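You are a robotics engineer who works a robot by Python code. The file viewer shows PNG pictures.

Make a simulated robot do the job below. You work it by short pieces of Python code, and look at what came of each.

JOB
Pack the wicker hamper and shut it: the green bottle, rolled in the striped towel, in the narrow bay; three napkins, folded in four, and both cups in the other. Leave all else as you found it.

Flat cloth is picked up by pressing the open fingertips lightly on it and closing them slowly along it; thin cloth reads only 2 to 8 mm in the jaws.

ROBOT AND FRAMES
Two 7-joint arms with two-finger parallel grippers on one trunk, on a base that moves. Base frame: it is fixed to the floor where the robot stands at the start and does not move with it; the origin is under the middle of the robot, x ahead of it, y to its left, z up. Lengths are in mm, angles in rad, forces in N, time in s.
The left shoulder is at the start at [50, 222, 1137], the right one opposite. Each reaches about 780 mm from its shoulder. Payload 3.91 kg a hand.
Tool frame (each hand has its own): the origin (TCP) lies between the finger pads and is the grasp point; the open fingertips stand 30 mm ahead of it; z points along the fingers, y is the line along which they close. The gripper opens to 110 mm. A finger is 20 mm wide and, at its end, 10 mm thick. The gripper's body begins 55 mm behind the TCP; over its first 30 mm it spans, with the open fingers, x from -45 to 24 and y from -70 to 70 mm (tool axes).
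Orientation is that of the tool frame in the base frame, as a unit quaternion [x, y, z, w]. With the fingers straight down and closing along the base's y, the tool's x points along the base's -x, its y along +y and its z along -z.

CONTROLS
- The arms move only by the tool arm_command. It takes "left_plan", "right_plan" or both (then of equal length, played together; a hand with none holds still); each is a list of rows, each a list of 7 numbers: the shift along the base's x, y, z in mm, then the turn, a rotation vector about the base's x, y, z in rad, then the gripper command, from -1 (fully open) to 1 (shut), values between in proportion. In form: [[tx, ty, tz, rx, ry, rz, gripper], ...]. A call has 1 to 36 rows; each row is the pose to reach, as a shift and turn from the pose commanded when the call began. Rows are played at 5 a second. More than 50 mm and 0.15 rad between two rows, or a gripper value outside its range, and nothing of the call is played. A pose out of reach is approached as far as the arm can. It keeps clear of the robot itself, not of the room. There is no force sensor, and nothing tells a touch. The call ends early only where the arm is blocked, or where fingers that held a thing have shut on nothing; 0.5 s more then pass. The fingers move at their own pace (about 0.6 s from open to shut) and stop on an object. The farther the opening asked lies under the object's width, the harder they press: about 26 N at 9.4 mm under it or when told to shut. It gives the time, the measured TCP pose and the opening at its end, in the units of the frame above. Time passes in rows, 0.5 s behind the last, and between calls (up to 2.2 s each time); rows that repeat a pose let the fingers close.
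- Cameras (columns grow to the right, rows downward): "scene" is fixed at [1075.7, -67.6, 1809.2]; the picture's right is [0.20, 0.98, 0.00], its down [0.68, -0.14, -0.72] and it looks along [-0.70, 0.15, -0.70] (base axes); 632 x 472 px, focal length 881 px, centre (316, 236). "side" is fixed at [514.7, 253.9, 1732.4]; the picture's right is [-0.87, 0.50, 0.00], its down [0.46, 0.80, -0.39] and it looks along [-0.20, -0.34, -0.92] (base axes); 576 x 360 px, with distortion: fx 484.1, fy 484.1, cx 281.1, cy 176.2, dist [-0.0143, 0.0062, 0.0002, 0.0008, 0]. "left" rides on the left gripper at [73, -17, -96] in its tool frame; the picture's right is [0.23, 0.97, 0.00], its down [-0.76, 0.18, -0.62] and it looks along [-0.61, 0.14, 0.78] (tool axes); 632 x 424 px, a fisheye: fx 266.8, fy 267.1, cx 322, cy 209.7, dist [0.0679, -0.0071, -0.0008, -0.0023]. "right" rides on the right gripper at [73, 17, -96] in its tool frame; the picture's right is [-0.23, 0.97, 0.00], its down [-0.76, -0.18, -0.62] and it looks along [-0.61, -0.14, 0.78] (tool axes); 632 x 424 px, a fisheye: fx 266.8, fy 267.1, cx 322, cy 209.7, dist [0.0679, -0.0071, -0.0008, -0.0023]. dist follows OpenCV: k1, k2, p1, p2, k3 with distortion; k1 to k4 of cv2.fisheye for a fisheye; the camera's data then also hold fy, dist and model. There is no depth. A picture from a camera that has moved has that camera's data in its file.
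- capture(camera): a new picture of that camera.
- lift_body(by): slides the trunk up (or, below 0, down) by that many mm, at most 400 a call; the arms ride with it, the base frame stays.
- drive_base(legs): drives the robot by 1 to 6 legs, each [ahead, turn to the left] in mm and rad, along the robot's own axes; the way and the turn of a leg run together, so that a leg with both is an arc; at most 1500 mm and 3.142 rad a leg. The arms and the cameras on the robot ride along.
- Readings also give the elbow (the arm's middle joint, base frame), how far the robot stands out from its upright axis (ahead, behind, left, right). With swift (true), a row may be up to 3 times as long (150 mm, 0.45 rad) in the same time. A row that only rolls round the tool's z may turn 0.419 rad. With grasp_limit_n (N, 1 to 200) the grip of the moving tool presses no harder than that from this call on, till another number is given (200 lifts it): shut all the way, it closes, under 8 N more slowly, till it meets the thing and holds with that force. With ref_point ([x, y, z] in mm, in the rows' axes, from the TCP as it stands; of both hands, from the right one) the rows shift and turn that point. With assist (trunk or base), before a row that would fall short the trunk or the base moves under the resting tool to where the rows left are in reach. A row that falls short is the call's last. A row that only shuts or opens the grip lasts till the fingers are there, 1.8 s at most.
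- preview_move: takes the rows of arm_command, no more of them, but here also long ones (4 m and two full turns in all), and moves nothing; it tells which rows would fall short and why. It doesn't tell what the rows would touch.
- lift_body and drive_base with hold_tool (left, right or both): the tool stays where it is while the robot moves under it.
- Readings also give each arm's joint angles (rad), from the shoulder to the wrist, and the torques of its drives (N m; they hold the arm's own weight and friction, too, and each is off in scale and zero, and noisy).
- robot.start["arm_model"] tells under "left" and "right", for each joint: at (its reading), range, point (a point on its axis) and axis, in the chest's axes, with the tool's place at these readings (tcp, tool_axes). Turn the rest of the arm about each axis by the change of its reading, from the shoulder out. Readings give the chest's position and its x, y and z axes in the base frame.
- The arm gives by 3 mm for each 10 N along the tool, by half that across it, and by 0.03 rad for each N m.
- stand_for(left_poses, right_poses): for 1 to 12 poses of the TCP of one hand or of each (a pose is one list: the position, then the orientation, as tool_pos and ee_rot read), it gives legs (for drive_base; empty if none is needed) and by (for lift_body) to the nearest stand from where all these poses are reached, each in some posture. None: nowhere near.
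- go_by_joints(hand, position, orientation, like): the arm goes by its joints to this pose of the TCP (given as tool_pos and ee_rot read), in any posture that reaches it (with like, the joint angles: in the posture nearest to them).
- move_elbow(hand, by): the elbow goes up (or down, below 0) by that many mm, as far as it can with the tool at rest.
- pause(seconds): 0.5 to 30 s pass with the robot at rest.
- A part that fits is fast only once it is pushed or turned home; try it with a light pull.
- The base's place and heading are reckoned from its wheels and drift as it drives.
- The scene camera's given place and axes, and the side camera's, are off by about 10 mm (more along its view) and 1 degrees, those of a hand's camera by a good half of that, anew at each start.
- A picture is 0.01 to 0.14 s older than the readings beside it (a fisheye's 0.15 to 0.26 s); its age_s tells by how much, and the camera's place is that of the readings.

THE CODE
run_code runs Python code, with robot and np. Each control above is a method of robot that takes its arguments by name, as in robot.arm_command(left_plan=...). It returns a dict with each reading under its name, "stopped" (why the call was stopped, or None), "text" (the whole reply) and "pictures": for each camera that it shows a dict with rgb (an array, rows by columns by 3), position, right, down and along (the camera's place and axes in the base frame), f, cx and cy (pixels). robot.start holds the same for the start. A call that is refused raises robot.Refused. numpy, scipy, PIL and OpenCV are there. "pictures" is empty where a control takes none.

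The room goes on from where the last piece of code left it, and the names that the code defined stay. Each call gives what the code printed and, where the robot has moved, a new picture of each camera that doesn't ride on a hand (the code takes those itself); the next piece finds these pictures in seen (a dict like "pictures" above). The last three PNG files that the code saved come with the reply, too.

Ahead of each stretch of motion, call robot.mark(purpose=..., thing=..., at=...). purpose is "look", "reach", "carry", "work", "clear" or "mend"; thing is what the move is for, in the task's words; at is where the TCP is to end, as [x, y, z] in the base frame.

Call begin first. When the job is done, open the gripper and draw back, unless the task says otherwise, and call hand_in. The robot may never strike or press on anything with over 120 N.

Request:
begin()

```text
The code runs in /workdir/runs/start0.
time: 0.0
left_tool_pos: [380.1, 252.1, 1208.9]
left_ee_rot: [-0.002, 1.0, 0.0, 0.001]
left_opening: 109.8
left_joint angles: [-0.419, 2.368, 0.887, 1.672, 2.325, -1.74, 0.688]
left_joint torques: [8.16, 4.47, 4.5, -3.31, 0.01, 0.04, 0.01]
left_elbow: [153.0, 419.0, 1336.0]
right_tool_pos: [392.9, -92.0, 1188.9]
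right_ee_rot: [0.0, 1.0, 0.0, 0.001]
right_opening: 109.8
right_joint angles: [2.356, 0.459, -1.805, 1.587, -0.874, 1.702, -2.051]
right_joint torques: [14.56, -0.29, 3.15, -4.22, -0.19, -0.08, 0.12]
right_elbow: [248.0, -337.0, 1328.0]
trunk travel left (down, up): [-379.0, 104.0]
robot x, y, heading: [-0.9, -1.5, -0.003]
stands out: [440.0, 290.0, 490.0, 400.0]
chest position: [0.0, -0.0, 1136.8]
chest axes: [[1.0, 0.0, 0.0], [0.0, 1.0, 0.0], [0.0, 0.0, 1.0]]
at 0 s; pictures: scene, side
```

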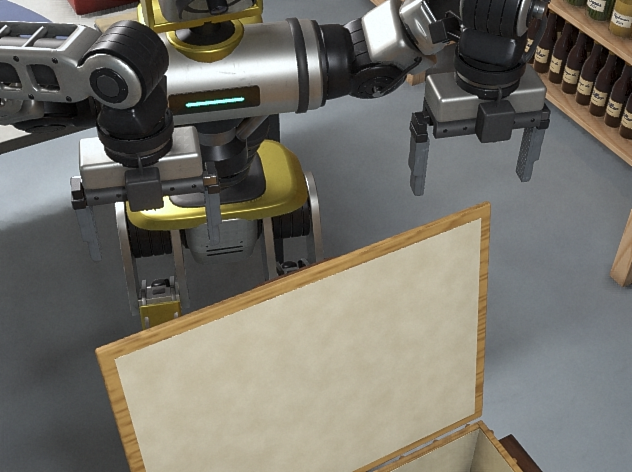

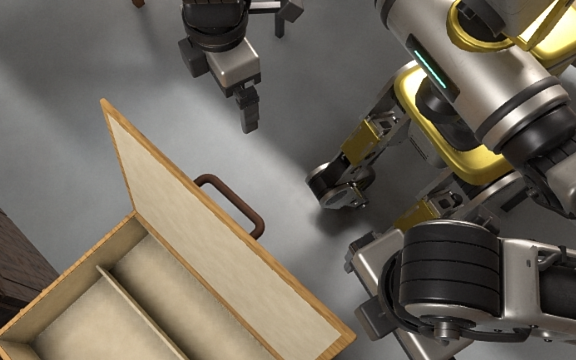

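```python
from PIL import Image
import json
print({k:(v if k not in('pictures',) else list(v.keys())) for k,v in robot.start.items()})
def save(p,name,s=2):
    im=Image.fromarray(p['rgb'].astype(np.uint8)); im=im.resize((im.width*s,im.height*s),Image.LANCZOS); im.save(name)
for c in ['left','right']:
    r=robot.capture(camera=c)
    p=r['pictures'][c]
    print({k:v for k,v in p.items() if k!='rgb'})
    save(p,c+'.png')
```

```text
{'stopped': None, 'text': 'time: 0.0\nleft_tool_pos: [380.1, 252.1, 1208.9]\nleft_ee_rot: [-0.002, 1.0, 0.0, 0.001]\nleft_opening: 109.8\nleft_joint angles: [-0.419, 2.368, 0.887, 1.672, 2.325, -1.74, 0.688]\nleft_joint torques: [8.16, 4.47, 4.5, -3.31, 0.01, 0.04, 0.01]\nleft_elbow: [153.0, 419.0, 1336.0]\nright_tool_pos: [392.9, -92.0, 1188.9]\nright_ee_rot: [0.0, 1.0, 0.0, 0.001]\nright_opening: 109.8\nright_joint angles: [2.356, 0.459, -1.805, 1.587, -0.874, 1.702, -2.051]\nright_joint torques: [14.56, -0.29, 3.15, -4.22, -0.19, -0.08, 0.12]\nright_elbow: [248.0, -337.0, 1328.0]\ntrunk travel left (down, up): [-379.0, 104.0]\nrobot x, y, heading: [-0.9, -1.5, -0.003]\nstands out: [440.0, 290.0, 490.0, 400.0]\nchest position: [0.0, -0.0, 1136.8]\nchest axes: [[1.0, 0.0, 0.0], [0.0, 1.0, 0.0], [0.0, 0.0, 1.0]]', 'time': 0.0, 'left_tool_pos': [380.1, 252.1, 1208.9], 'left_ee_rot': [-0.002, 1.0, 0.0, 0.001], 'left_opening': 109.8, 'left_joint angles': [-0.419, 2.368, 0.887, 1.672, 2.325, -1.74, 0.688], 'left_joint torques': [8.16, 4.47, 4.5, -3.31, 0.01, 0.04, 0.01], 'left_elbow': [153.0, 419.0, 1336.0], 'right_tool_pos': [392.9, -92.0, 1188.9], 'right_ee_rot': [0.0, 1.0, 0.0, 0.001], 'right_opening': 109.8, 'right_joint angles': [2.356, 0.459, -1.805, 1.587, -0.874, 1.702, -2.051], 'right_joint torques': [14.56, -0.29, 3.15, -4.22, -0.19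, -0.08, 0.12], 'right_elbow': [248.0, -337.0, 1328.0], 'trunk travel left (down, up)': [-379.0, 104.0], 'robot x, y, heading': [-0.9, -1.5, -0.003], 'stands out': [440.0, 290.0, 490.0, 400.0], 'chest position': [0.0, -0.0, 1136.8], 'chest axes': [[1.0, 0.0, 0.0], [0.0, 1.0, 0.0], [0.0, 0.0, 1.0]], 'pictures': ['scene', 'right', 'left', 'side'], 'arm_model': {'left': {'at': [-0.41836, 2.36911, 0.8875, 1.67237, 2.32408, -1.74062, 0.68801], 'range': [[-1.15192, 2.96706], [-0.40143, 2.56563], [-2.56563, 2.56563], [0.03491, 2.51327], [-2.86234, 2.86234], [-2.00713, 2.00713], [-3.00197, 3.00197]], 'point': [[50.0, 157.8, 0.0], [50.0, 222.2, 0.0], [76.0, 284.5, 58.4], [152.5, 418.8, 199.5], [230.3, 374.1, 228.7], [379.7, 252.1, 262.1], [379.8, 252.1, 207.1]], 'axis': [[0.0, -1.0, 0.0], [0.9138, 0.0, -0.4063], [-0.291, -0.6979, -0.6544], [0.5296, 0.4522, -0.7177], [-0.7632, 0.6233, -0.1704], [-0.6324, -0.7747, -0.0015], [-0.0021, -0.0003, 1.0]], 'slides': [False, False, False, False, False, False, False], 'tcp': [380.1, 252.1, 72.1], 'tool_axes': [[-1.0, -0.0035, -0.0021], [-0.0035, 1.0, 0.0003], [0.0021, 0.0003, -1.0]]}, 'right': {'at': [2.35672, 0.45902, -1.80432, 1.5865, -0.87424, 1.7017, -2.05076], 'range': [[-1.15192, 2.96706], [-0.40143, 2.56563], [-2.56563, 2.56563], [0.03491, 2.51327], [-2.86234, 2.86234], [-2.00713, 2.00713], [-3.00197, 3.00197]], 'point': [[50.0, -157.8, 0.0], [50.0, -222.2, 0.0], [106.6, -261.8, 56.6], [247.9, -336.7, 191.6], [303.0, -264.2, 216.4], [392.7, -92.1, 242.2], [392.8, -92.1, 187.2]], 'axis': [[0.0, -1.0, 0.0], [0.7075, 0.0, -0.7067], [0.6336, -0.4431, 0.6343], [-0.6159, 0.2074, 0.7601], [0.4583, 0.879, 0.1315], [-0.8867, 0.4624, -0.0006], [0.0009, 0.0006, -1.0]], 'slides': [False, False, False, False, False, False, False], 'tcp': [392.9,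 -92.0, 52.2], 'tool_axes': [[-1.0, 0.0006, -0.0009], [0.0006, 1.0, 0.0006], [0.0009, 0.0006, -1.0]]}}}
{'position': array([ 306.9,  235.4, 1304.8]), 'right': array([-0.2312,  0.973 , -0.0015]), 'down': array([0.7594, 0.1813, 0.6248]), 'along': array([ 0.6081,  0.1433, -0.7808]), 'f': 266.8, 'cx': 322.0, 'cy': 209.7, 'fy': 267.1, 'dist': array([ 0.0679, -0.0071, -0.0008, -0.0023]), 'model': 'fisheye', 'age_s': 0.188}
{'position': array([ 320.5,  -74.4, 1284.7]), 'right': array([ 2.275e-01,  9.738e-01, -2.000e-04]), 'down': array([ 0.7607, -0.1775,  0.6244]), 'along': array([ 0.608 , -0.1422, -0.7812]), 'f': 266.8, 'cx': 322.0, 'cy': 209.7, 'fy': 267.1, 'dist': array([ 0.0679, -0.0071, -0.0008, -0.0023]), 'model': 'fisheye', 'age_s': 0.213}
at 0 s; pictures: left.png, right.png
```

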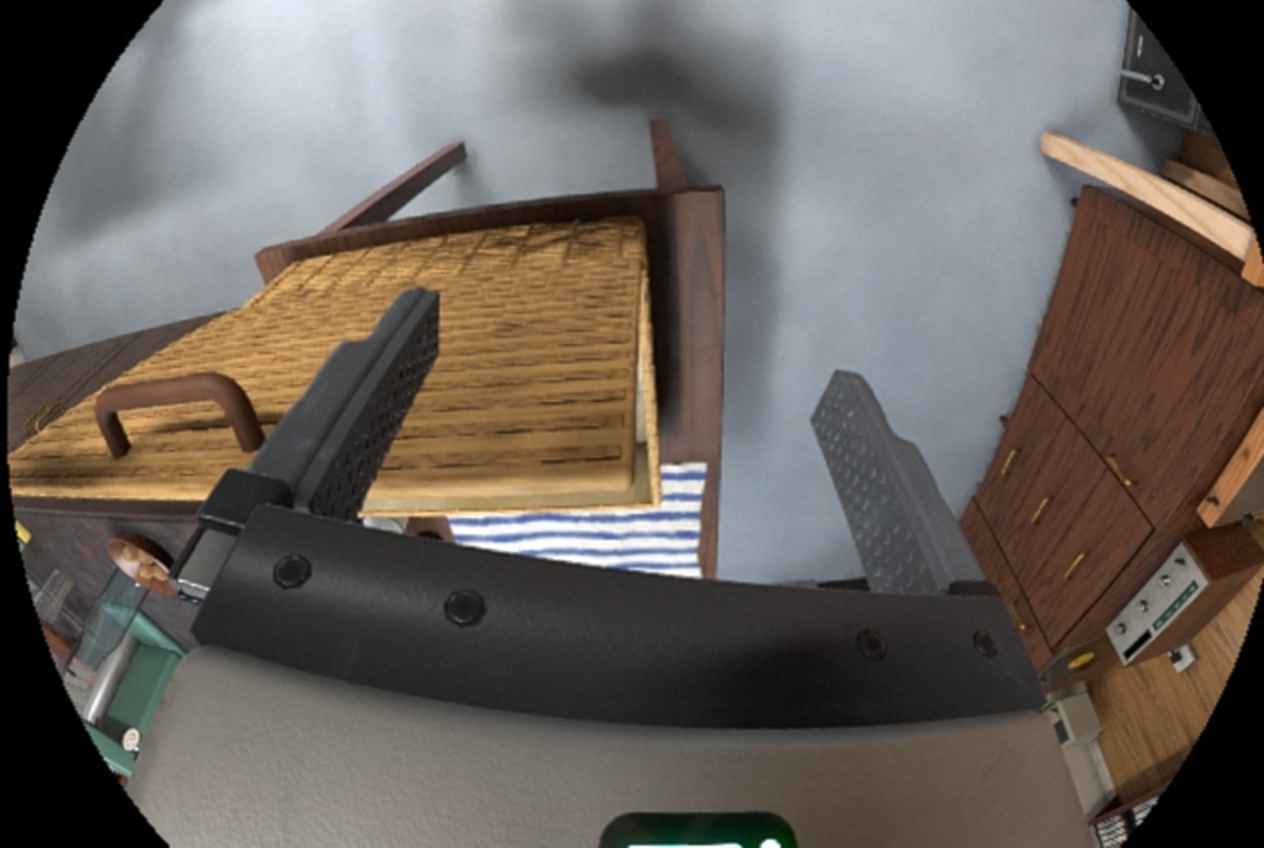

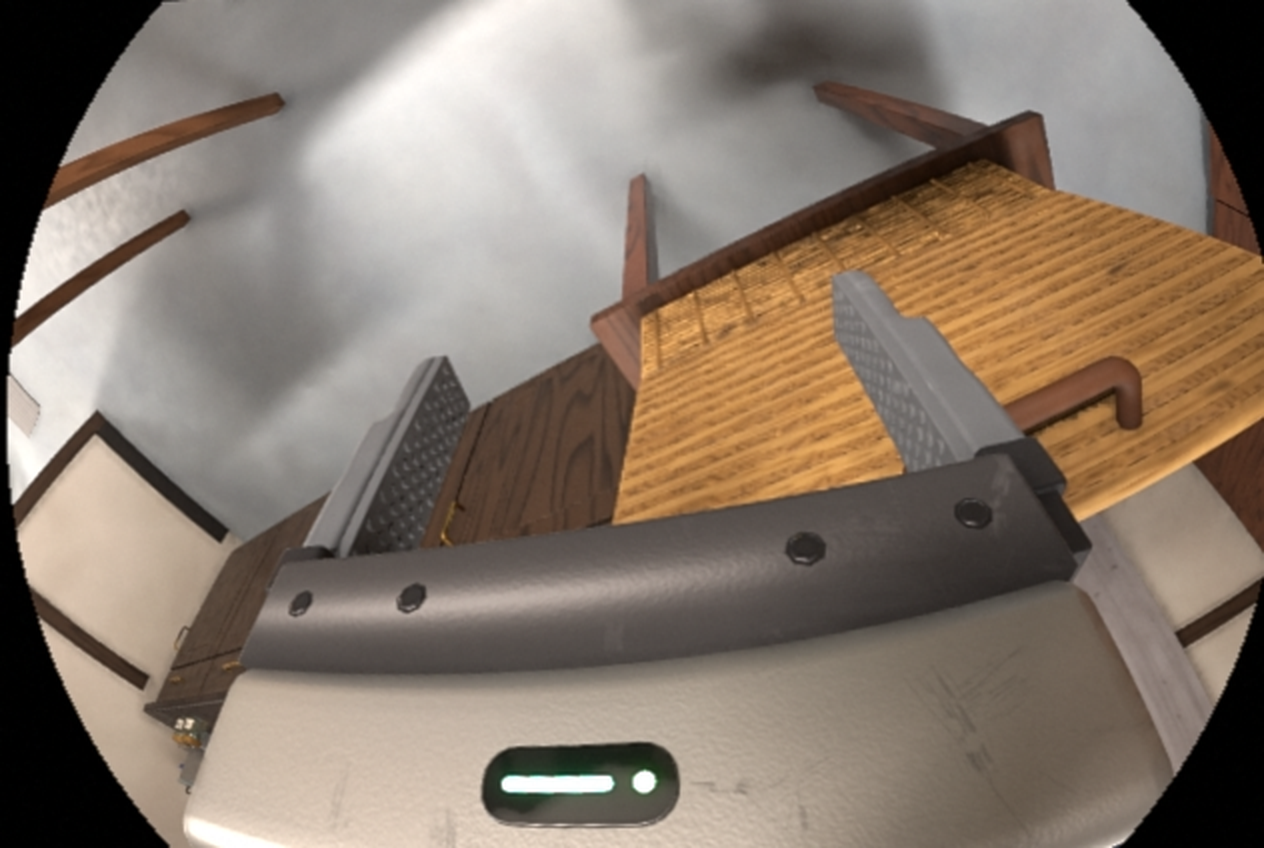

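```python
import cv2
from scipy.spatial.transform import Rotation as R
np.set_printoptions(precision=3,suppress=True)
def camR(p): return np.stack([p['right'],p['down'],p['along']],1)
def Kof(p): return np.array([[p['f'],0,p['cx']],[0,p.get('fy',p['f']),p['cy']],[0,0,1.]])
def ray(p,u,v):
    K=Kof(p)
    if p.get('model')=='fisheye':
        x=(u-p['cx'])/p['f']; y=(v-p['cy'])/p['fy']; td=np.hypot(x,y); k=p['dist']; t=td
        for i in range(30):
            f=t*(1+k[0]*t**2+k[1]*t**4+k[2]*t**6+k[3]*t**8)-td
            t-=f/(1+3*k[0]*t**2+5*k[1]*t**4+7*k[2]*t**6+9*k[3]*t**8)
        d=np.array([np.sin(t)*x/max(td,1e-9),np.sin(t)*y/max(td,1e-9),np.cos(t)])
    elif p.get('dist') is not None:
        q=cv2.undistortPoints(np.array([[[u,v]]],float),K,np.array(p['dist']))[0,0]; d=np.array([q[0],q[1],1])
    else: d=np.array([(u-p['cx'])/p['f'],(v-p['cy'])/p['f'],1])
    d=camR(p)@d; return d/np.linalg.norm(d)
def proj(p,X):
    X=np.asarray(X,float); c=(X-p['position'])@camR(p)
    if p.get('model')=='fisheye':
        r=np.hypot(c[...,0],c[...,1]); t=np.arctan2(r,c[...,2]); k=p['dist']
        td=t*(1+k[0]*t**2+k[1]*t**4+k[2]*t**6+k[3]*t**8); td=np.where(t>1.45,9,td)
        return np.stack([p['cx']+p['f']*td*c[...,0]/np.maximum(r,1e-9),p['cy']+p['fy']*td*c[...,1]/np.maximum(r,1e-9)],-1)
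    x=c[...,0]/c[...,2]; y=c[...,1]/c[...,2]
    if p.get('dist') is not None:
        k1,k2,p1,p2,k3=p['dist']; r2=x*x+y*y; g=1+k1*r2+k2*r2**2+k3*r2**3
        x,y=x*g+2*p1*x*y+p2*(r2+2*x*x), y*g+p1*(r2+2*y*y)+2*p2*x*y
    o=np.stack([p['cx']+p['f']*x,p['cy']+p.get('fy',p['f'])*y],-1)
    return np.where((c[...,2]>0)[...,None],o,-1e4)
def onz(p,u,v,z):
    d=ray(p,u,v); return p['position']+d*(z-p['position'][2])/d[2]
def tri(*obs):
    A=np.zeros((3,3));b=np.zeros(3);L=[]
    for p,u,v in obs:
        d=ray(p,u,v);M=np.eye(3)-np.outer(d,d);A+=M;b+=M@p['position'];L.append((M,p['position']))
    X=np.linalg.solve(A,b); return X,np.array([np.linalg.norm(M@(X-o)) for M,o in L])
def cap(c): return robot.capture(camera=c)['pictures'][c]
P0={c:cap(c) for c in ['scene','side','left','right']}
S,D,L,Rr=P0['scene'],P0['side'],P0['left'],P0['right']
print('lid corner right(-y)',tri((S,97,349),(D,102,99)))
print('lid corner left',tri((S,490,202),(D,356,336)))
print('table corner near-left',tri((L,723/2,187/2),(Rr,1040/2,113/2)))
print('table corner near-right',tri((L,256/2,252/2),(Rr,592/2,319/2)))
print('foot left',tri((L,658/2,121/2),(Rr,818/2,88/2)))
print('foot right',tri((L,463/2,146/2),(Rr,640/2,176/2)))
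save(S,'s.png');save(D,'d.png')
```

```text
lid corner right(-y) (array([ 548.99 , -160.105, 1186.316]), array([1.737, 1.737]))
lid corner left (array([ 421.662,  256.926, 1174.815]), array([3.147, 3.147]))
table corner near-left (array([430.435, 351.157, 722.844]), array([2.885, 2.885]))
table corner near-right (array([ 593.659, -198.909,  737.888]), array([4.752, 4.752]))
foot left (array([474.011, 305.616, -43.015]), array([6.919, 6.919]))
foot right (array([ 615.864, -153.14 ,  -42.528]), array([2.158, 2.158]))
at 0 s; pictures: s.png, d.png
```

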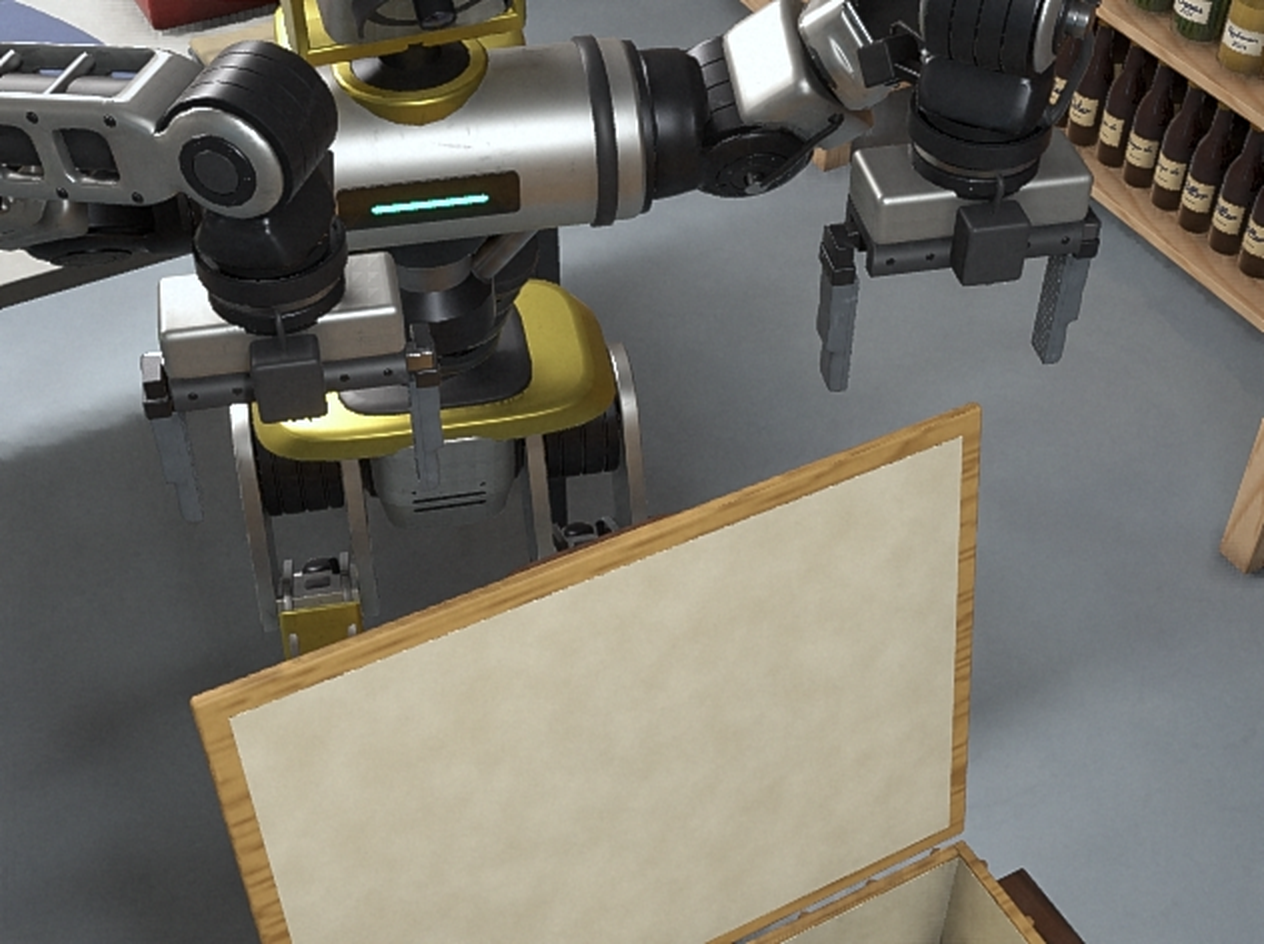

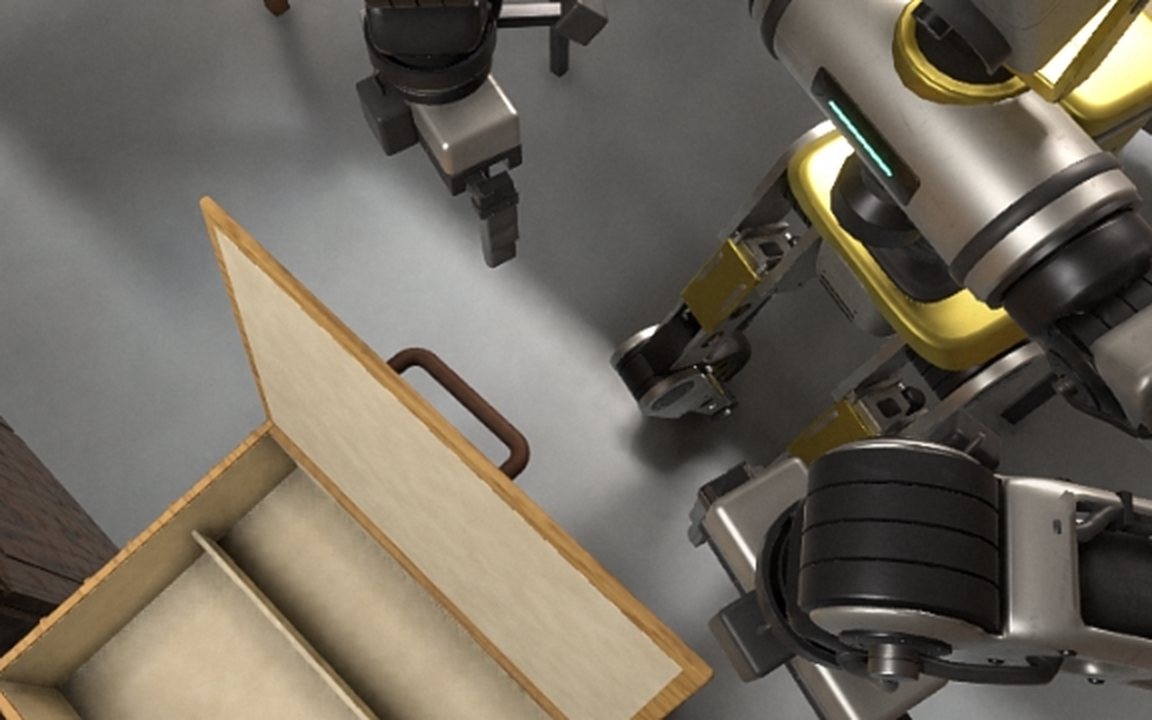

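```python
from PIL import ImageDraw
def ortho(p,z,xr,yr,s=1.0,grid=100,frame=None):
    # plan view: up=+x, left=+y ; frame=(origin xy, angle)
    xs=np.arange(xr[1],xr[0],-1/s); ys=np.arange(yr[1],yr[0],-1/s)
    X,Y=np.meshgrid(xs,ys,indexing='ij')
    if frame is not None:
        o,a=frame; X,Y=o[0]+X*np.cos(a)-Y*np.sin(a),o[1]+X*np.sin(a)+Y*np.cos(a)
    uv=proj(p,np.stack([X,Y,np.full_like(X,z)],-1)).astype(np.float32)
    im=cv2.remap(p['rgb'].astype(np.uint8),uv[...,0],uv[...,1],cv2.INTER_CUBIC)
    im=Image.fromarray(im); d=ImageDraw.Draw(im,'RGBA')
    if grid:
        for x in np.arange(np.ceil(xr[0]/grid)*grid,xr[1],grid):
            r=(xr[1]-x)*s; d.line([(0,r),(im.width,r)],fill=(255,0,0,70)); d.text((2,r),str(int(x)),fill=(255,255,0))
        for y in np.arange(np.ceil(yr[0]/grid)*grid,yr[1],grid):
            c=(yr[1]-y)*s; d.line([(c,0),(c,im.height)],fill=(255,0,0,70)); d.text((c+2,2),str(int(y)),fill=(255,255,0))
    return im
ortho(L,0,(-500,3000),(-1500,2500),0.3,250).save('a.png')
ortho(Rr,0,(-500,3000),(-2500,1500),0.3,250).save('b.png')
ortho(L,745,(200,1800),(-600,1200),0.6,100).save('c.png')
```

```text
at 0 s; pictures: a.png, b.png, c.png
```

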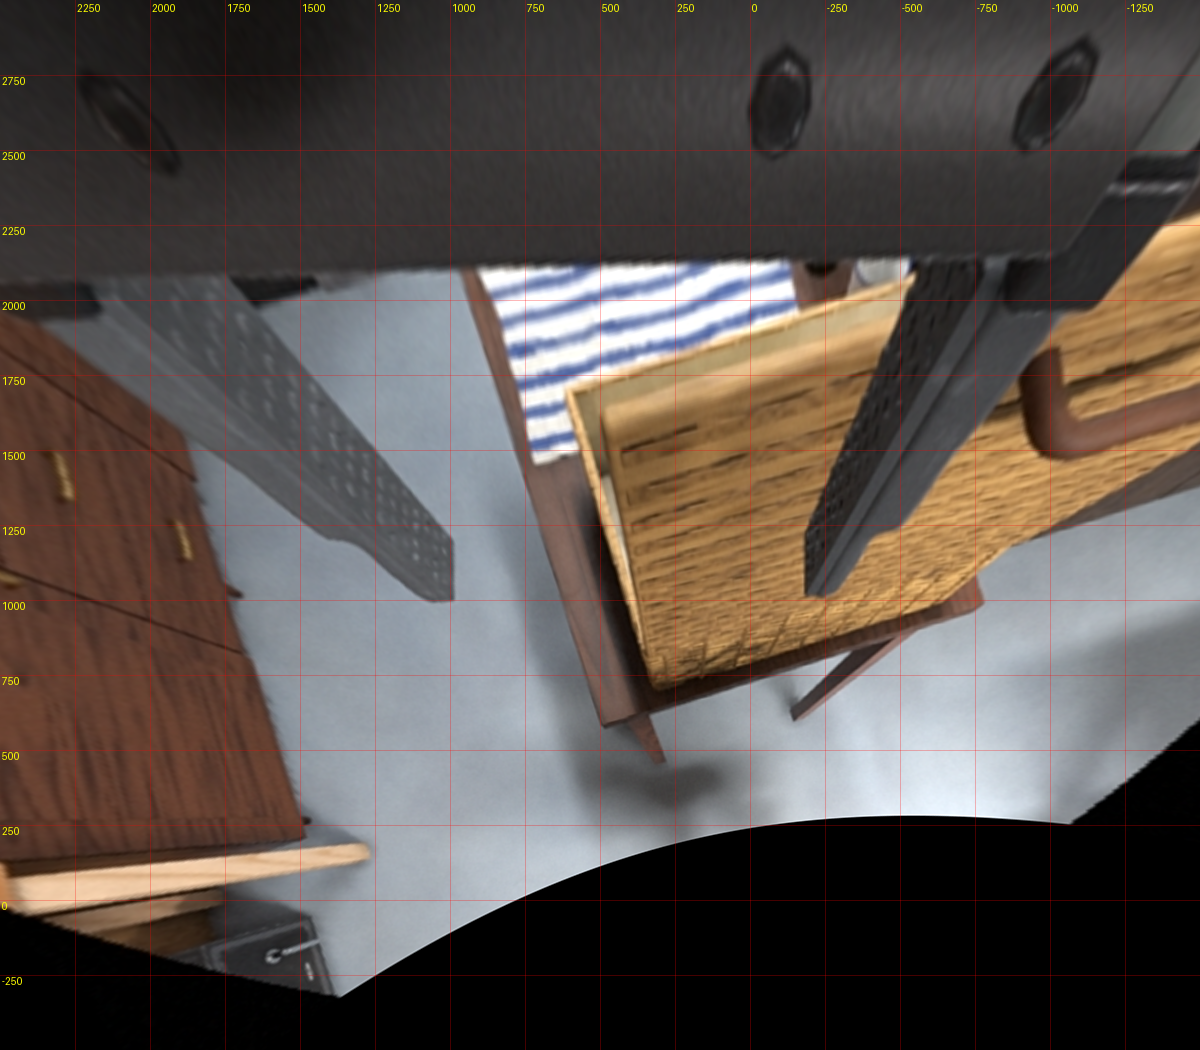

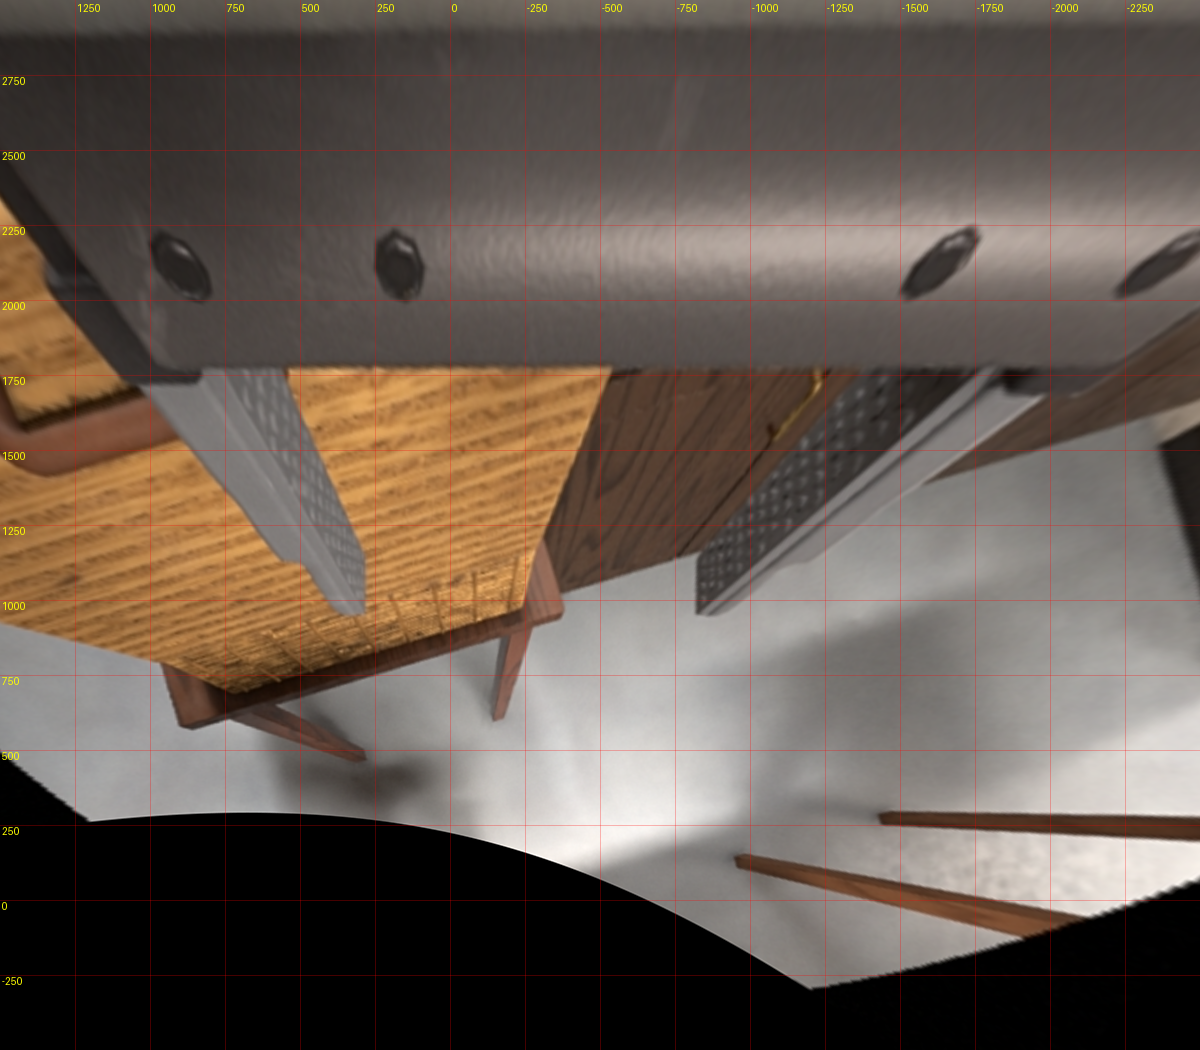

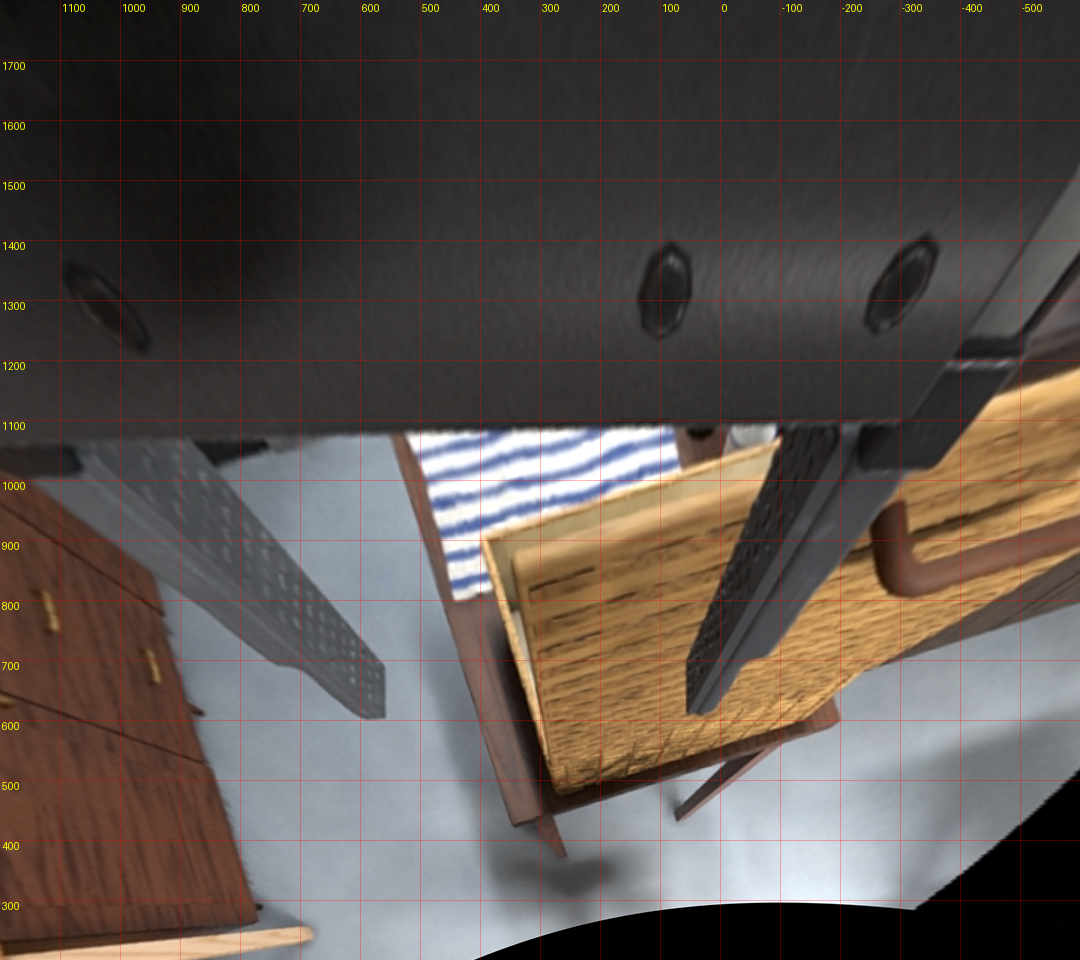

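```python
O=np.array([427,345.]);TH=np.radians(16)
def uv(X):
    d=np.array(X[:2])-O; return np.array([d@[np.cos(TH),np.sin(TH)],d@[-np.sin(TH),np.cos(TH)]])
for n,X in [('leg',onz(S,622,285,0)),('shelfA',onz(S,548,92,100)),('shelfB',onz(S,631,165,100)),('shelf leg',onz(S,415,83,0)),('leg L',onz(L,1042/2,142/2,0)),('safe',onz(L,1120/2,108/2,0)),('safe2',onz(L,1130/2,10/2,0)),('wheel',onz(D,325,208,60)),('knee',onz(D,310,180,300)),('dark',onz(L,820/2,582/2,0)),('cab',onz(L,1073/2,201/2,0)),('cab2',onz(L,1003/2,419/2,0))]:
    print(n,X,uv(X))
print('handle',tri((L,225/2,385/2),(Rr,1128/2,368/2),(D,521/2,445/2)))
print('hinge left', tri((S,481,422),(L,652/2,300/2)))
print('feet',uv([474,305]),uv([616,-153]))
ortho(S,0,(-2500,500),(-1500,1800),0.35,250).save('a.png')
ortho(D,0,(-1000,1500),(-1500,1000),0.4,250).save('b.png')
```

```text
leg [-380.722 1106.981    0.   ] [-566.402  955.101]
shelfA [-1164.389  1192.115   100.   ] [-1296.244  1252.946]
shelfB [-753.516 1290.18   100.   ] [-874.258 1233.959]
shelf leg [-1445.144   820.259     0.   ] [-1668.621   972.881]
leg L [ 166.834 1280.873    0.   ] [  7.874 971.33 ]
safe [ -43.067 1492.153    0.   ] [-135.66  1232.282]
safe2 [-305.669 1395.16     0.   ] [-414.824 1211.429]
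wheel [  82.882 -175.01    60.   ] [-474.122 -405.014]
knee [ 136.244 -218.044  300.   ] [-434.688 -461.09 ]
dark [2042.506 1451.76     0.   ] [1857.988  618.592]
cab [ 266.406 1478.158    0.   ] [ 157.968 1133.527]
cab2 [1023.891 1719.545    0.   ] [ 952.645 1156.771]
handle (array([ 445.543,   85.685, 1151.752]), array([4.614, 3.424, 4.512]))
hinge left (array([504.352, 276.443, 874.96 ]), array([13.718, 13.718]))
feet [ 34.154 -51.405] [  44.411 -530.804]
at 0 s; pictures: a.png, b.png
```

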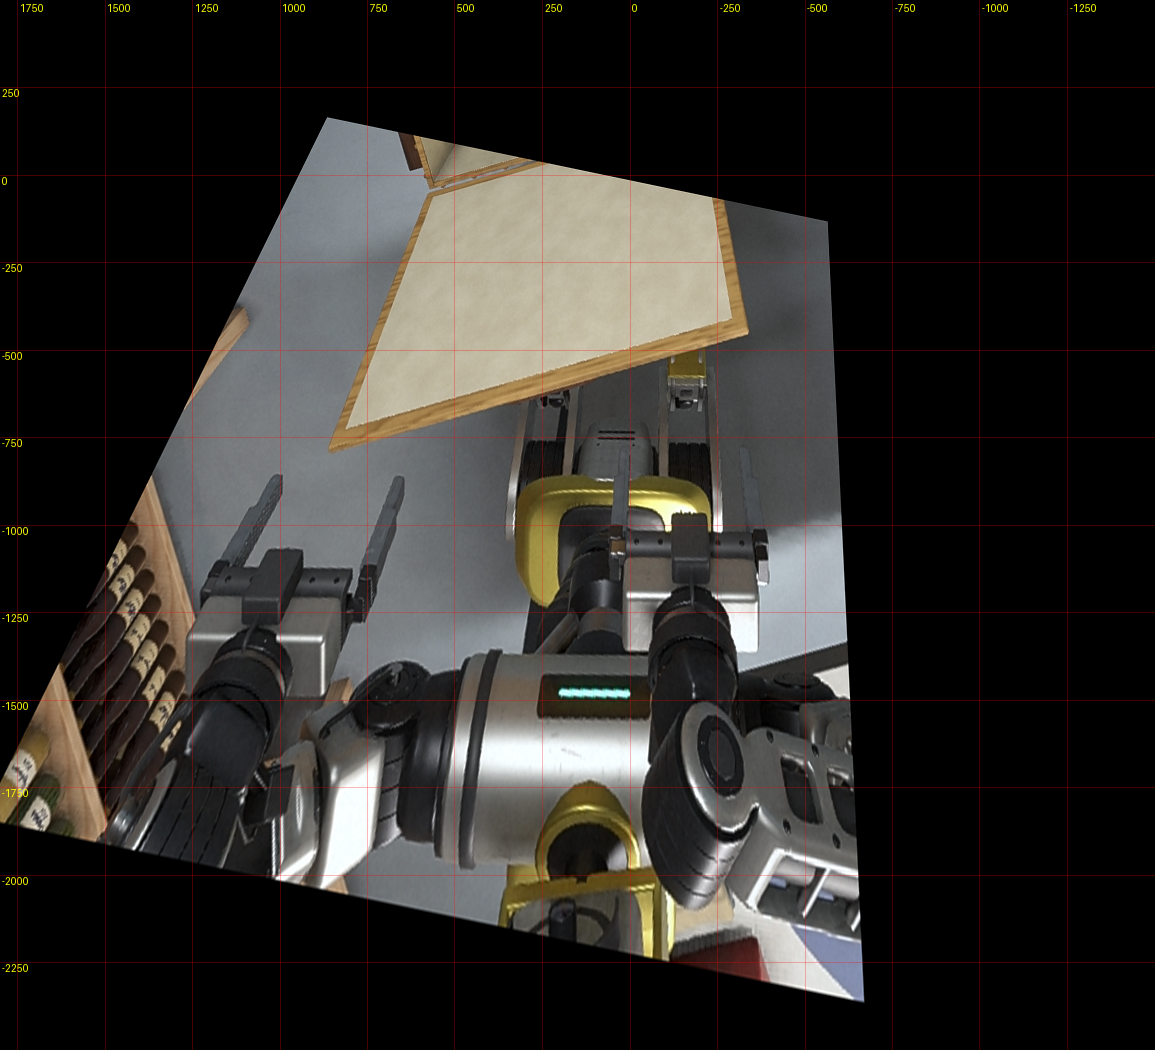

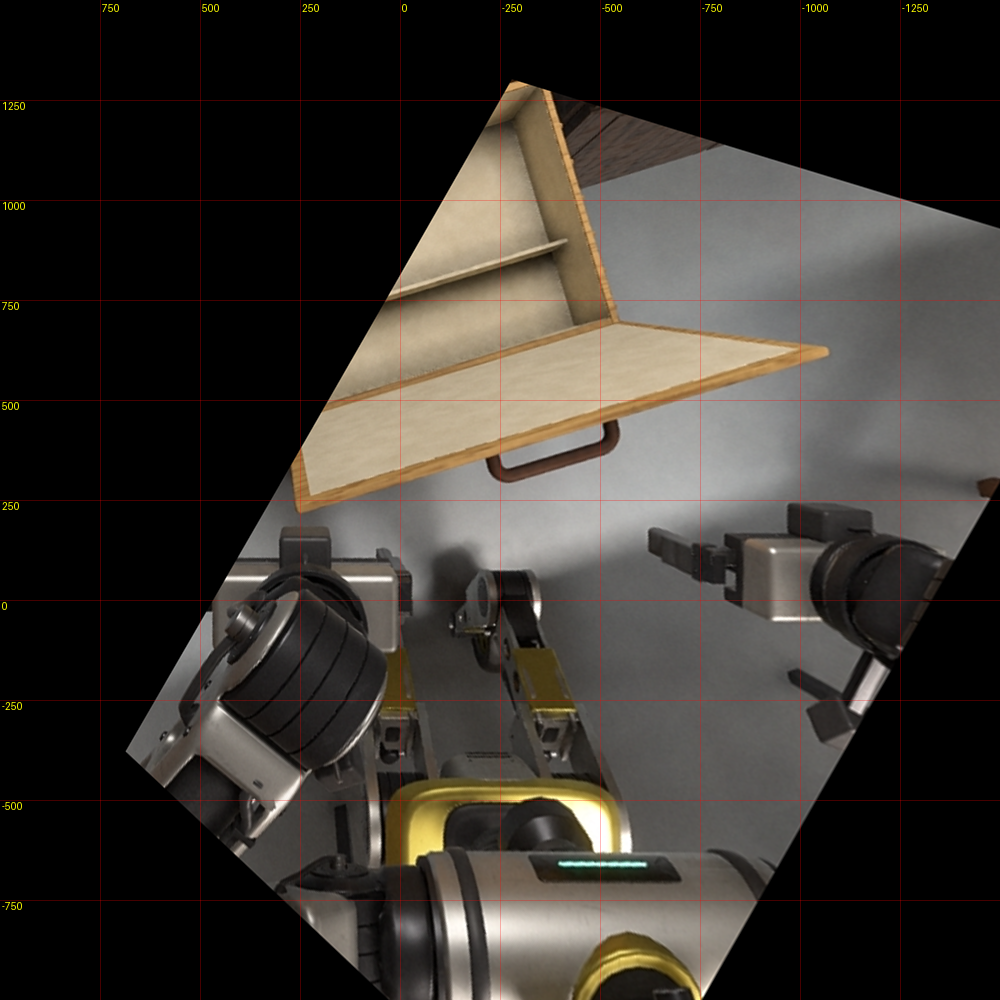

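```python
def onu(p,a,b,u):
    d=ray(p,a,b); n=np.array([np.cos(TH),np.sin(TH),0]); t=(u-uv(p['position'])[0])/(d@n); X=p['position']+t*d; return np.r_[uv(X),X[2]]
for px in [(1042,142),(1150,180),(1250,235),(1243,275),(1200,520),(1262,412),(1185,545)]:
    d=ray(L,px[0]/2,px[1]/2); print(px,'dir uvz',np.r_[d[:2]@[np.cos(TH),np.sin(TH)],d[:2]@[-np.sin(TH),np.cos(TH)],d[2]])
print(uv(L['position']))
def sim(legs,st):
    x,y,h=st; out=[]
    for a,t in legs:
        for i in range(50):
            h+=t/100; x+=a/50*np.cos(h); y+=a/50*np.sin(h); h+=t/100; out.append((x,y,h))
        print('end',round(x),round(y),round(np.degrees(h),1))
    return np.array(out)
st=(*uv([0,0]),-TH)
legs=[[-100,1.6],[390,0],[480,-1.6+TH],[560,0],[150,-np.pi/2]]
tr=sim(legs,st)
c=Image.fromarray(L['rgb'][:,440:]).resize((192*3,424*3),Image.LANCZOS); c.save('a.png')
```

```text
(1042, 142) dir uvz [ 0.092  0.622 -0.778]
(1150, 180) dir uvz [ 0.097  0.752 -0.652]
(1250, 235) dir uvz [ 0.112  0.853 -0.509]
(1243, 275) dir uvz [ 0.17   0.852 -0.495]
(1200, 520) dir uvz [ 0.491  0.806 -0.329]
(1262, 412) dir uvz [ 0.322  0.871 -0.37 ]
(1185, 545) dir uvz [ 0.529  0.788 -0.315]
[-145.657  -72.25 ]
end -583 -259 75.7
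end -487 119 75.7
end -135 393 0.0
end 425 393 0.0
end 521 297 -90.0
at 0 s; pictures: a.png
```

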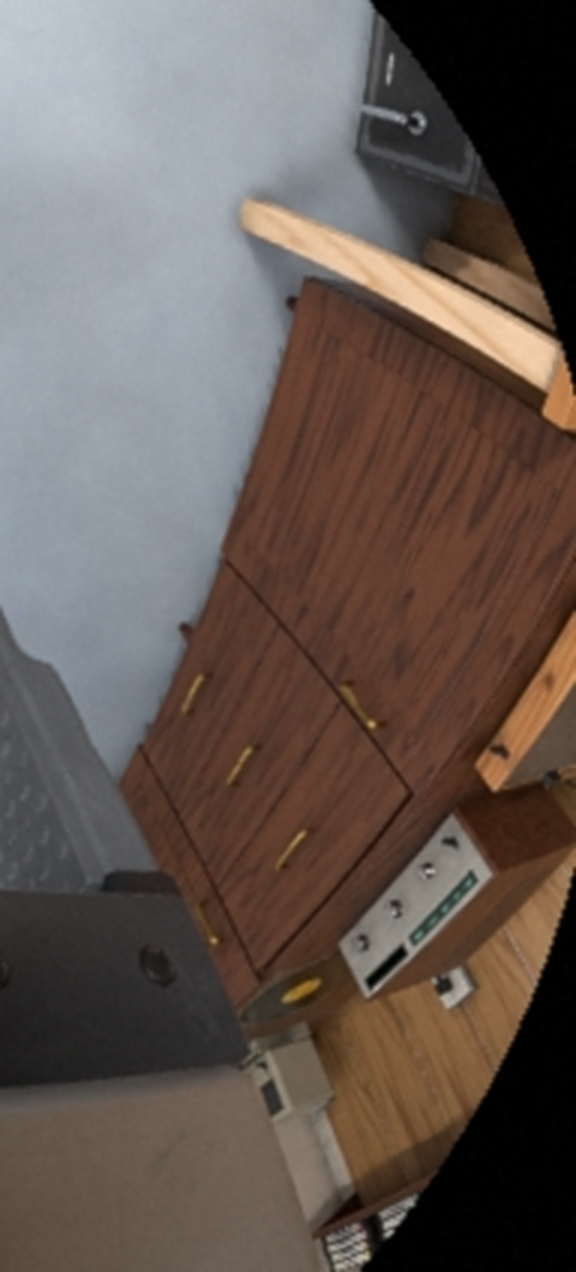

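```python
def base_xy(u,v): return O+u*np.array([np.cos(TH),np.sin(TH)])+v*np.array([-np.sin(TH),np.cos(TH)])
robot.mark(purpose="reach",thing="the table's long side, at the striped towel",at=[*base_xy(590,-90),1190])
r=robot.drive_base(legs=[[-100,1.6],[390,0],[480,-1.6+TH],[720,0],[150,-np.pi/2]])
print(r['text'])
P1={c:cap(c) for c in ['scene','side','left','right']}
for c in P1: print(c,{k:v for k,v in P1[c].items() if k in('position','along')})
save(P1['left'],'left.png');save(P1['right'],'right.png')
```

```text
time: 17.1
left_tool_pos: [1319.1, 548.9, 1208.5]
left_ee_rot: [0.594, 0.804, -0.001, 0.001]
left_opening: 109.8
left_joint angles: [-0.417, 2.37, 0.885, 1.674, 2.325, -1.738, 0.688]
left_joint torques: [8.44, 4.01, 4.36, -3.19, 0.01, 0.09, 0.02]
left_elbow: [1412.0, 815.0, 1336.0]
right_tool_pos: [993.6, 437.3, 1188.8]
right_ee_rot: [0.596, 0.803, 0.0, 0.001]
right_opening: 109.8
right_joint angles: [2.354, 0.461, -1.799, 1.588, -0.876, 1.703, -2.047]
right_joint torques: [15.29, -0.85, 3.41, -4.25, -0.22, -0.09, 0.11]
right_elbow: [717.0, 504.0, 1328.0]
trunk travel left (down, up): [-379.0, 104.0]
robot x, y, heading: [964.4, 838.7, -1.279]
stands out: [440.0, 290.0, 490.0, 400.0]
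chest position: [967.6, 839.5, 1136.8]
chest axes: [[0.2903, -0.9569, 0.0], [0.9569, 0.2903, -0.0002], [0.0002, 0.0001, 1.0]]
cut short: leg 3
scene {'position': array([1075.7,  -67.7, 1809.2]), 'along': array([-0.702,  0.146, -0.697])}
side {'position': array([ 514.7,  253.8, 1732.4]), 'along': array([-0.196, -0.34 , -0.92 ])}
left {'position': array([1281.2,  614.1, 1304.6]), 'along': array([ 0.315, -0.541, -0.78 ])}
right {'position': array([ 989. ,  512.3, 1284.4]), 'along': array([ 0.042, -0.623, -0.781])}
at 17 s; pictures: scene, side, left.png, right.png
```

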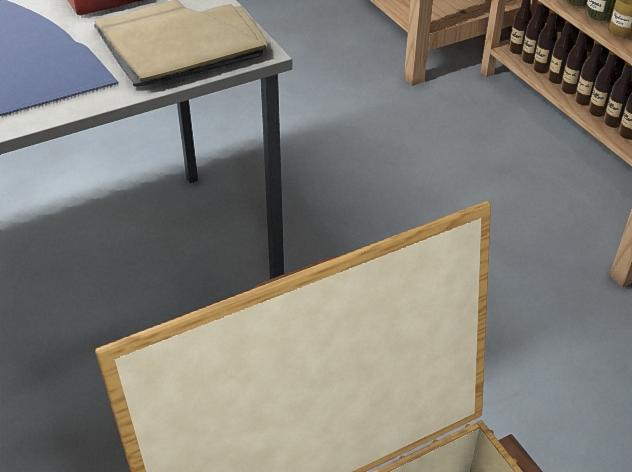

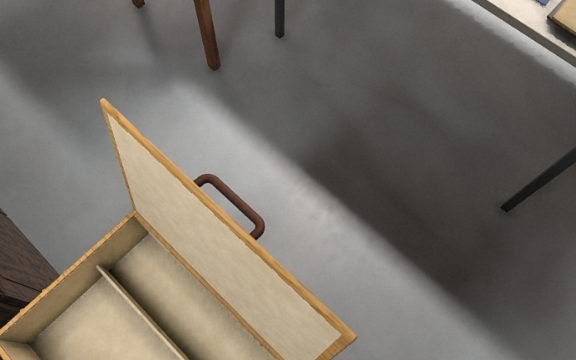

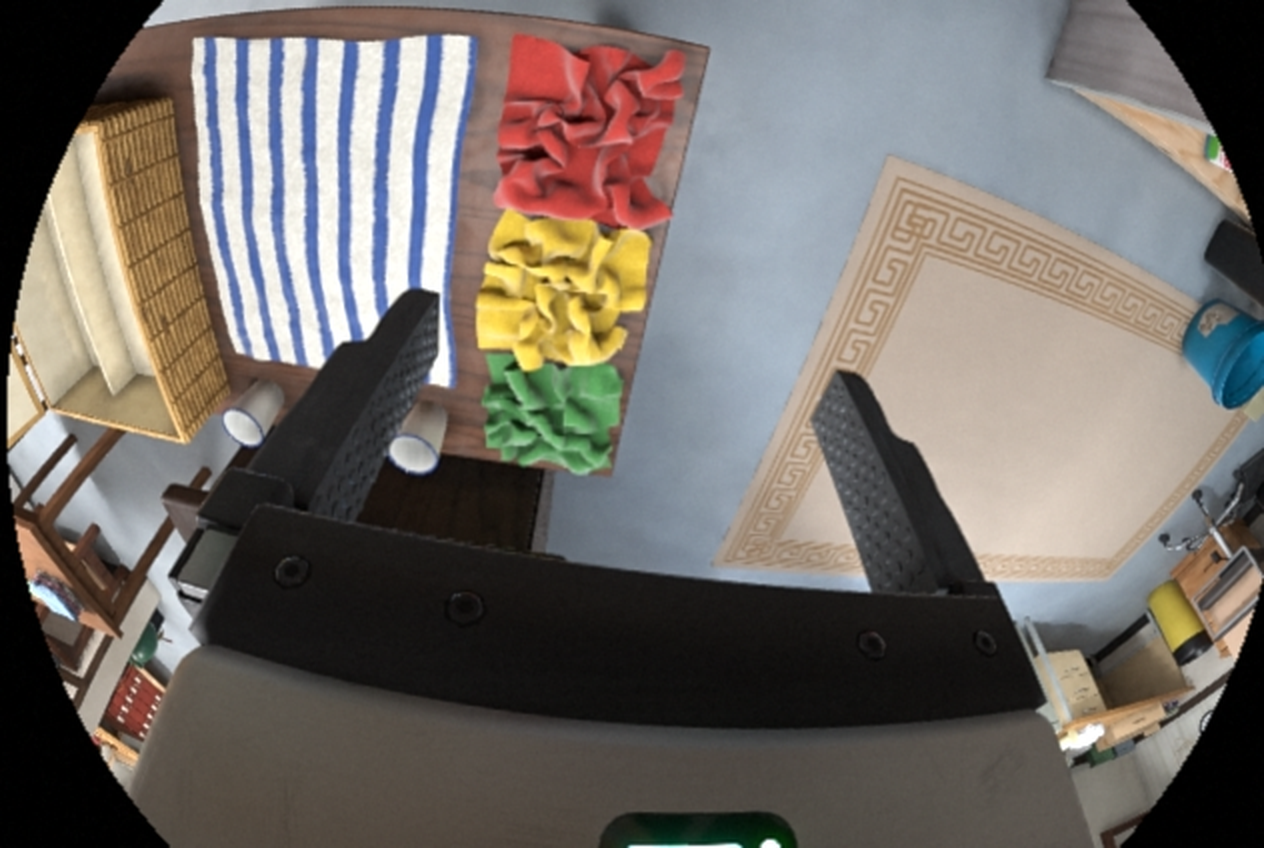

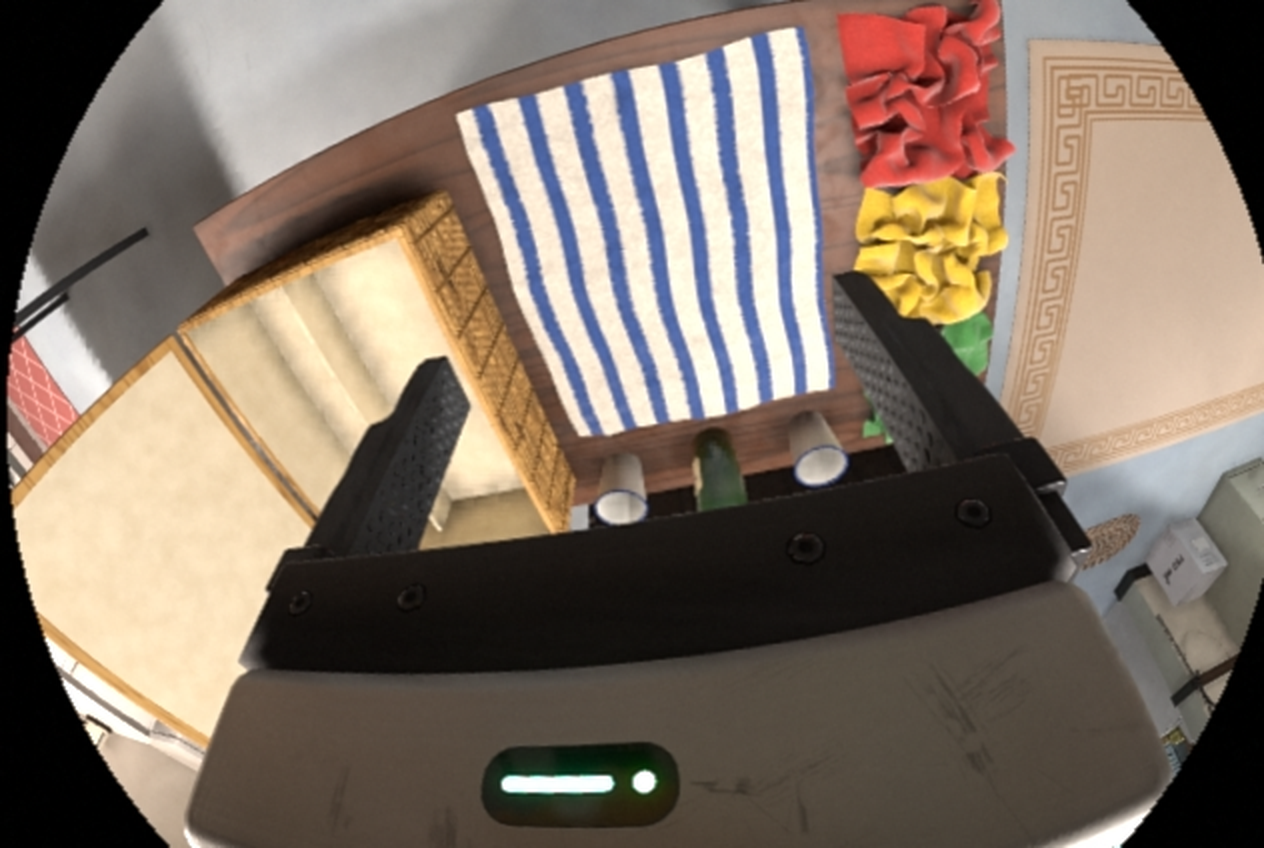

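```python
print(r['stopped'],[k for k in r])
L,Rr=P1['left'],P1['right']
def T2(a,b): return tri((L,a[0]/2,a[1]/2),(Rr,b[0]/2,b[1]/2))
pts={'towel near-hamper':((193,38),(457,114)),'towel near-left':((479,36),(804,27)),'towel far-left':((456,387),(834,389)),'towel far-hamper':((236,352),(582,437)),
'red corner':((514,35),(839,15)),'hamper top corner':((90,125),(405,228)),'cupA rim':((243,427),(621,507)),'cupB rim':((413,454),(821,466)),'hamper bottom':((172,99),(446,193))}
for k,(a,b) in pts.items():
    X,e=T2(a,b); print(k,X,e,uv(X))
print(onz(L,711/2,47/2,750),onz(L,611/2,475/2,750),onz(Rr,193/2,228/2,750),onz(Rr,575/2,505/2,750))
FR=(O,TH-np.pi/2)
ortho(L,750,(-100,700),(-50,1200),1.0,50,FR).save('a.png')
ortho(Rr,750,(-100,700),(-50,1200),1.0,50,FR).save('b.png')
```

```text
None ['stopped', 'text', 'time', 'left_tool_pos', 'left_ee_rot', 'left_opening', 'left_joint angles', 'left_joint torques', 'left_elbow', 'right_tool_pos', 'right_ee_rot', 'right_opening', 'right_joint angles', 'right_joint torques', 'right_elbow', 'trunk travel left (down, up)', 'robot x, y, heading', 'stands out', 'chest position', 'chest axes', 'cut short', 'pictures']
towel near-hamper [817.777 447.902 760.235] [2.125 2.125] [404.002  -8.797]
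towel near-left [1134.356  550.926  742.55 ] [0.862 0.862] [736.715   2.975]
towel far-left [1263.64   138.442  732.826] [0.37 0.37] [ 747.295 -429.165]
towel far-hamper [937.494  40.936 743.502] [3.302 3.302] [ 406.907 -432.996]
red corner [1165.62   567.392  744.918] [0.199 0.199] [771.306  10.186]
hamper top corner [812.548 378.008 896.452] [2.592 2.592] [379.71  -74.542]
cupA rim [994.412 -22.404 809.892] [4.21 4.21] [ 444.161 -509.572]
cupB rim [1245.357   67.802  808.254] [2.435 2.435] [ 710.249 -492.029]
hamper bottom [797.758 367.843 753.742] [1.582 1.582] [362.692 -80.236]
[1334.308  647.31   750.   ] [1515.742  115.48   750.   ] [448.962 348.417 750.   ] [925.424 -83.649 750.   ]
at 17 s; pictures: a.png, b.png
```

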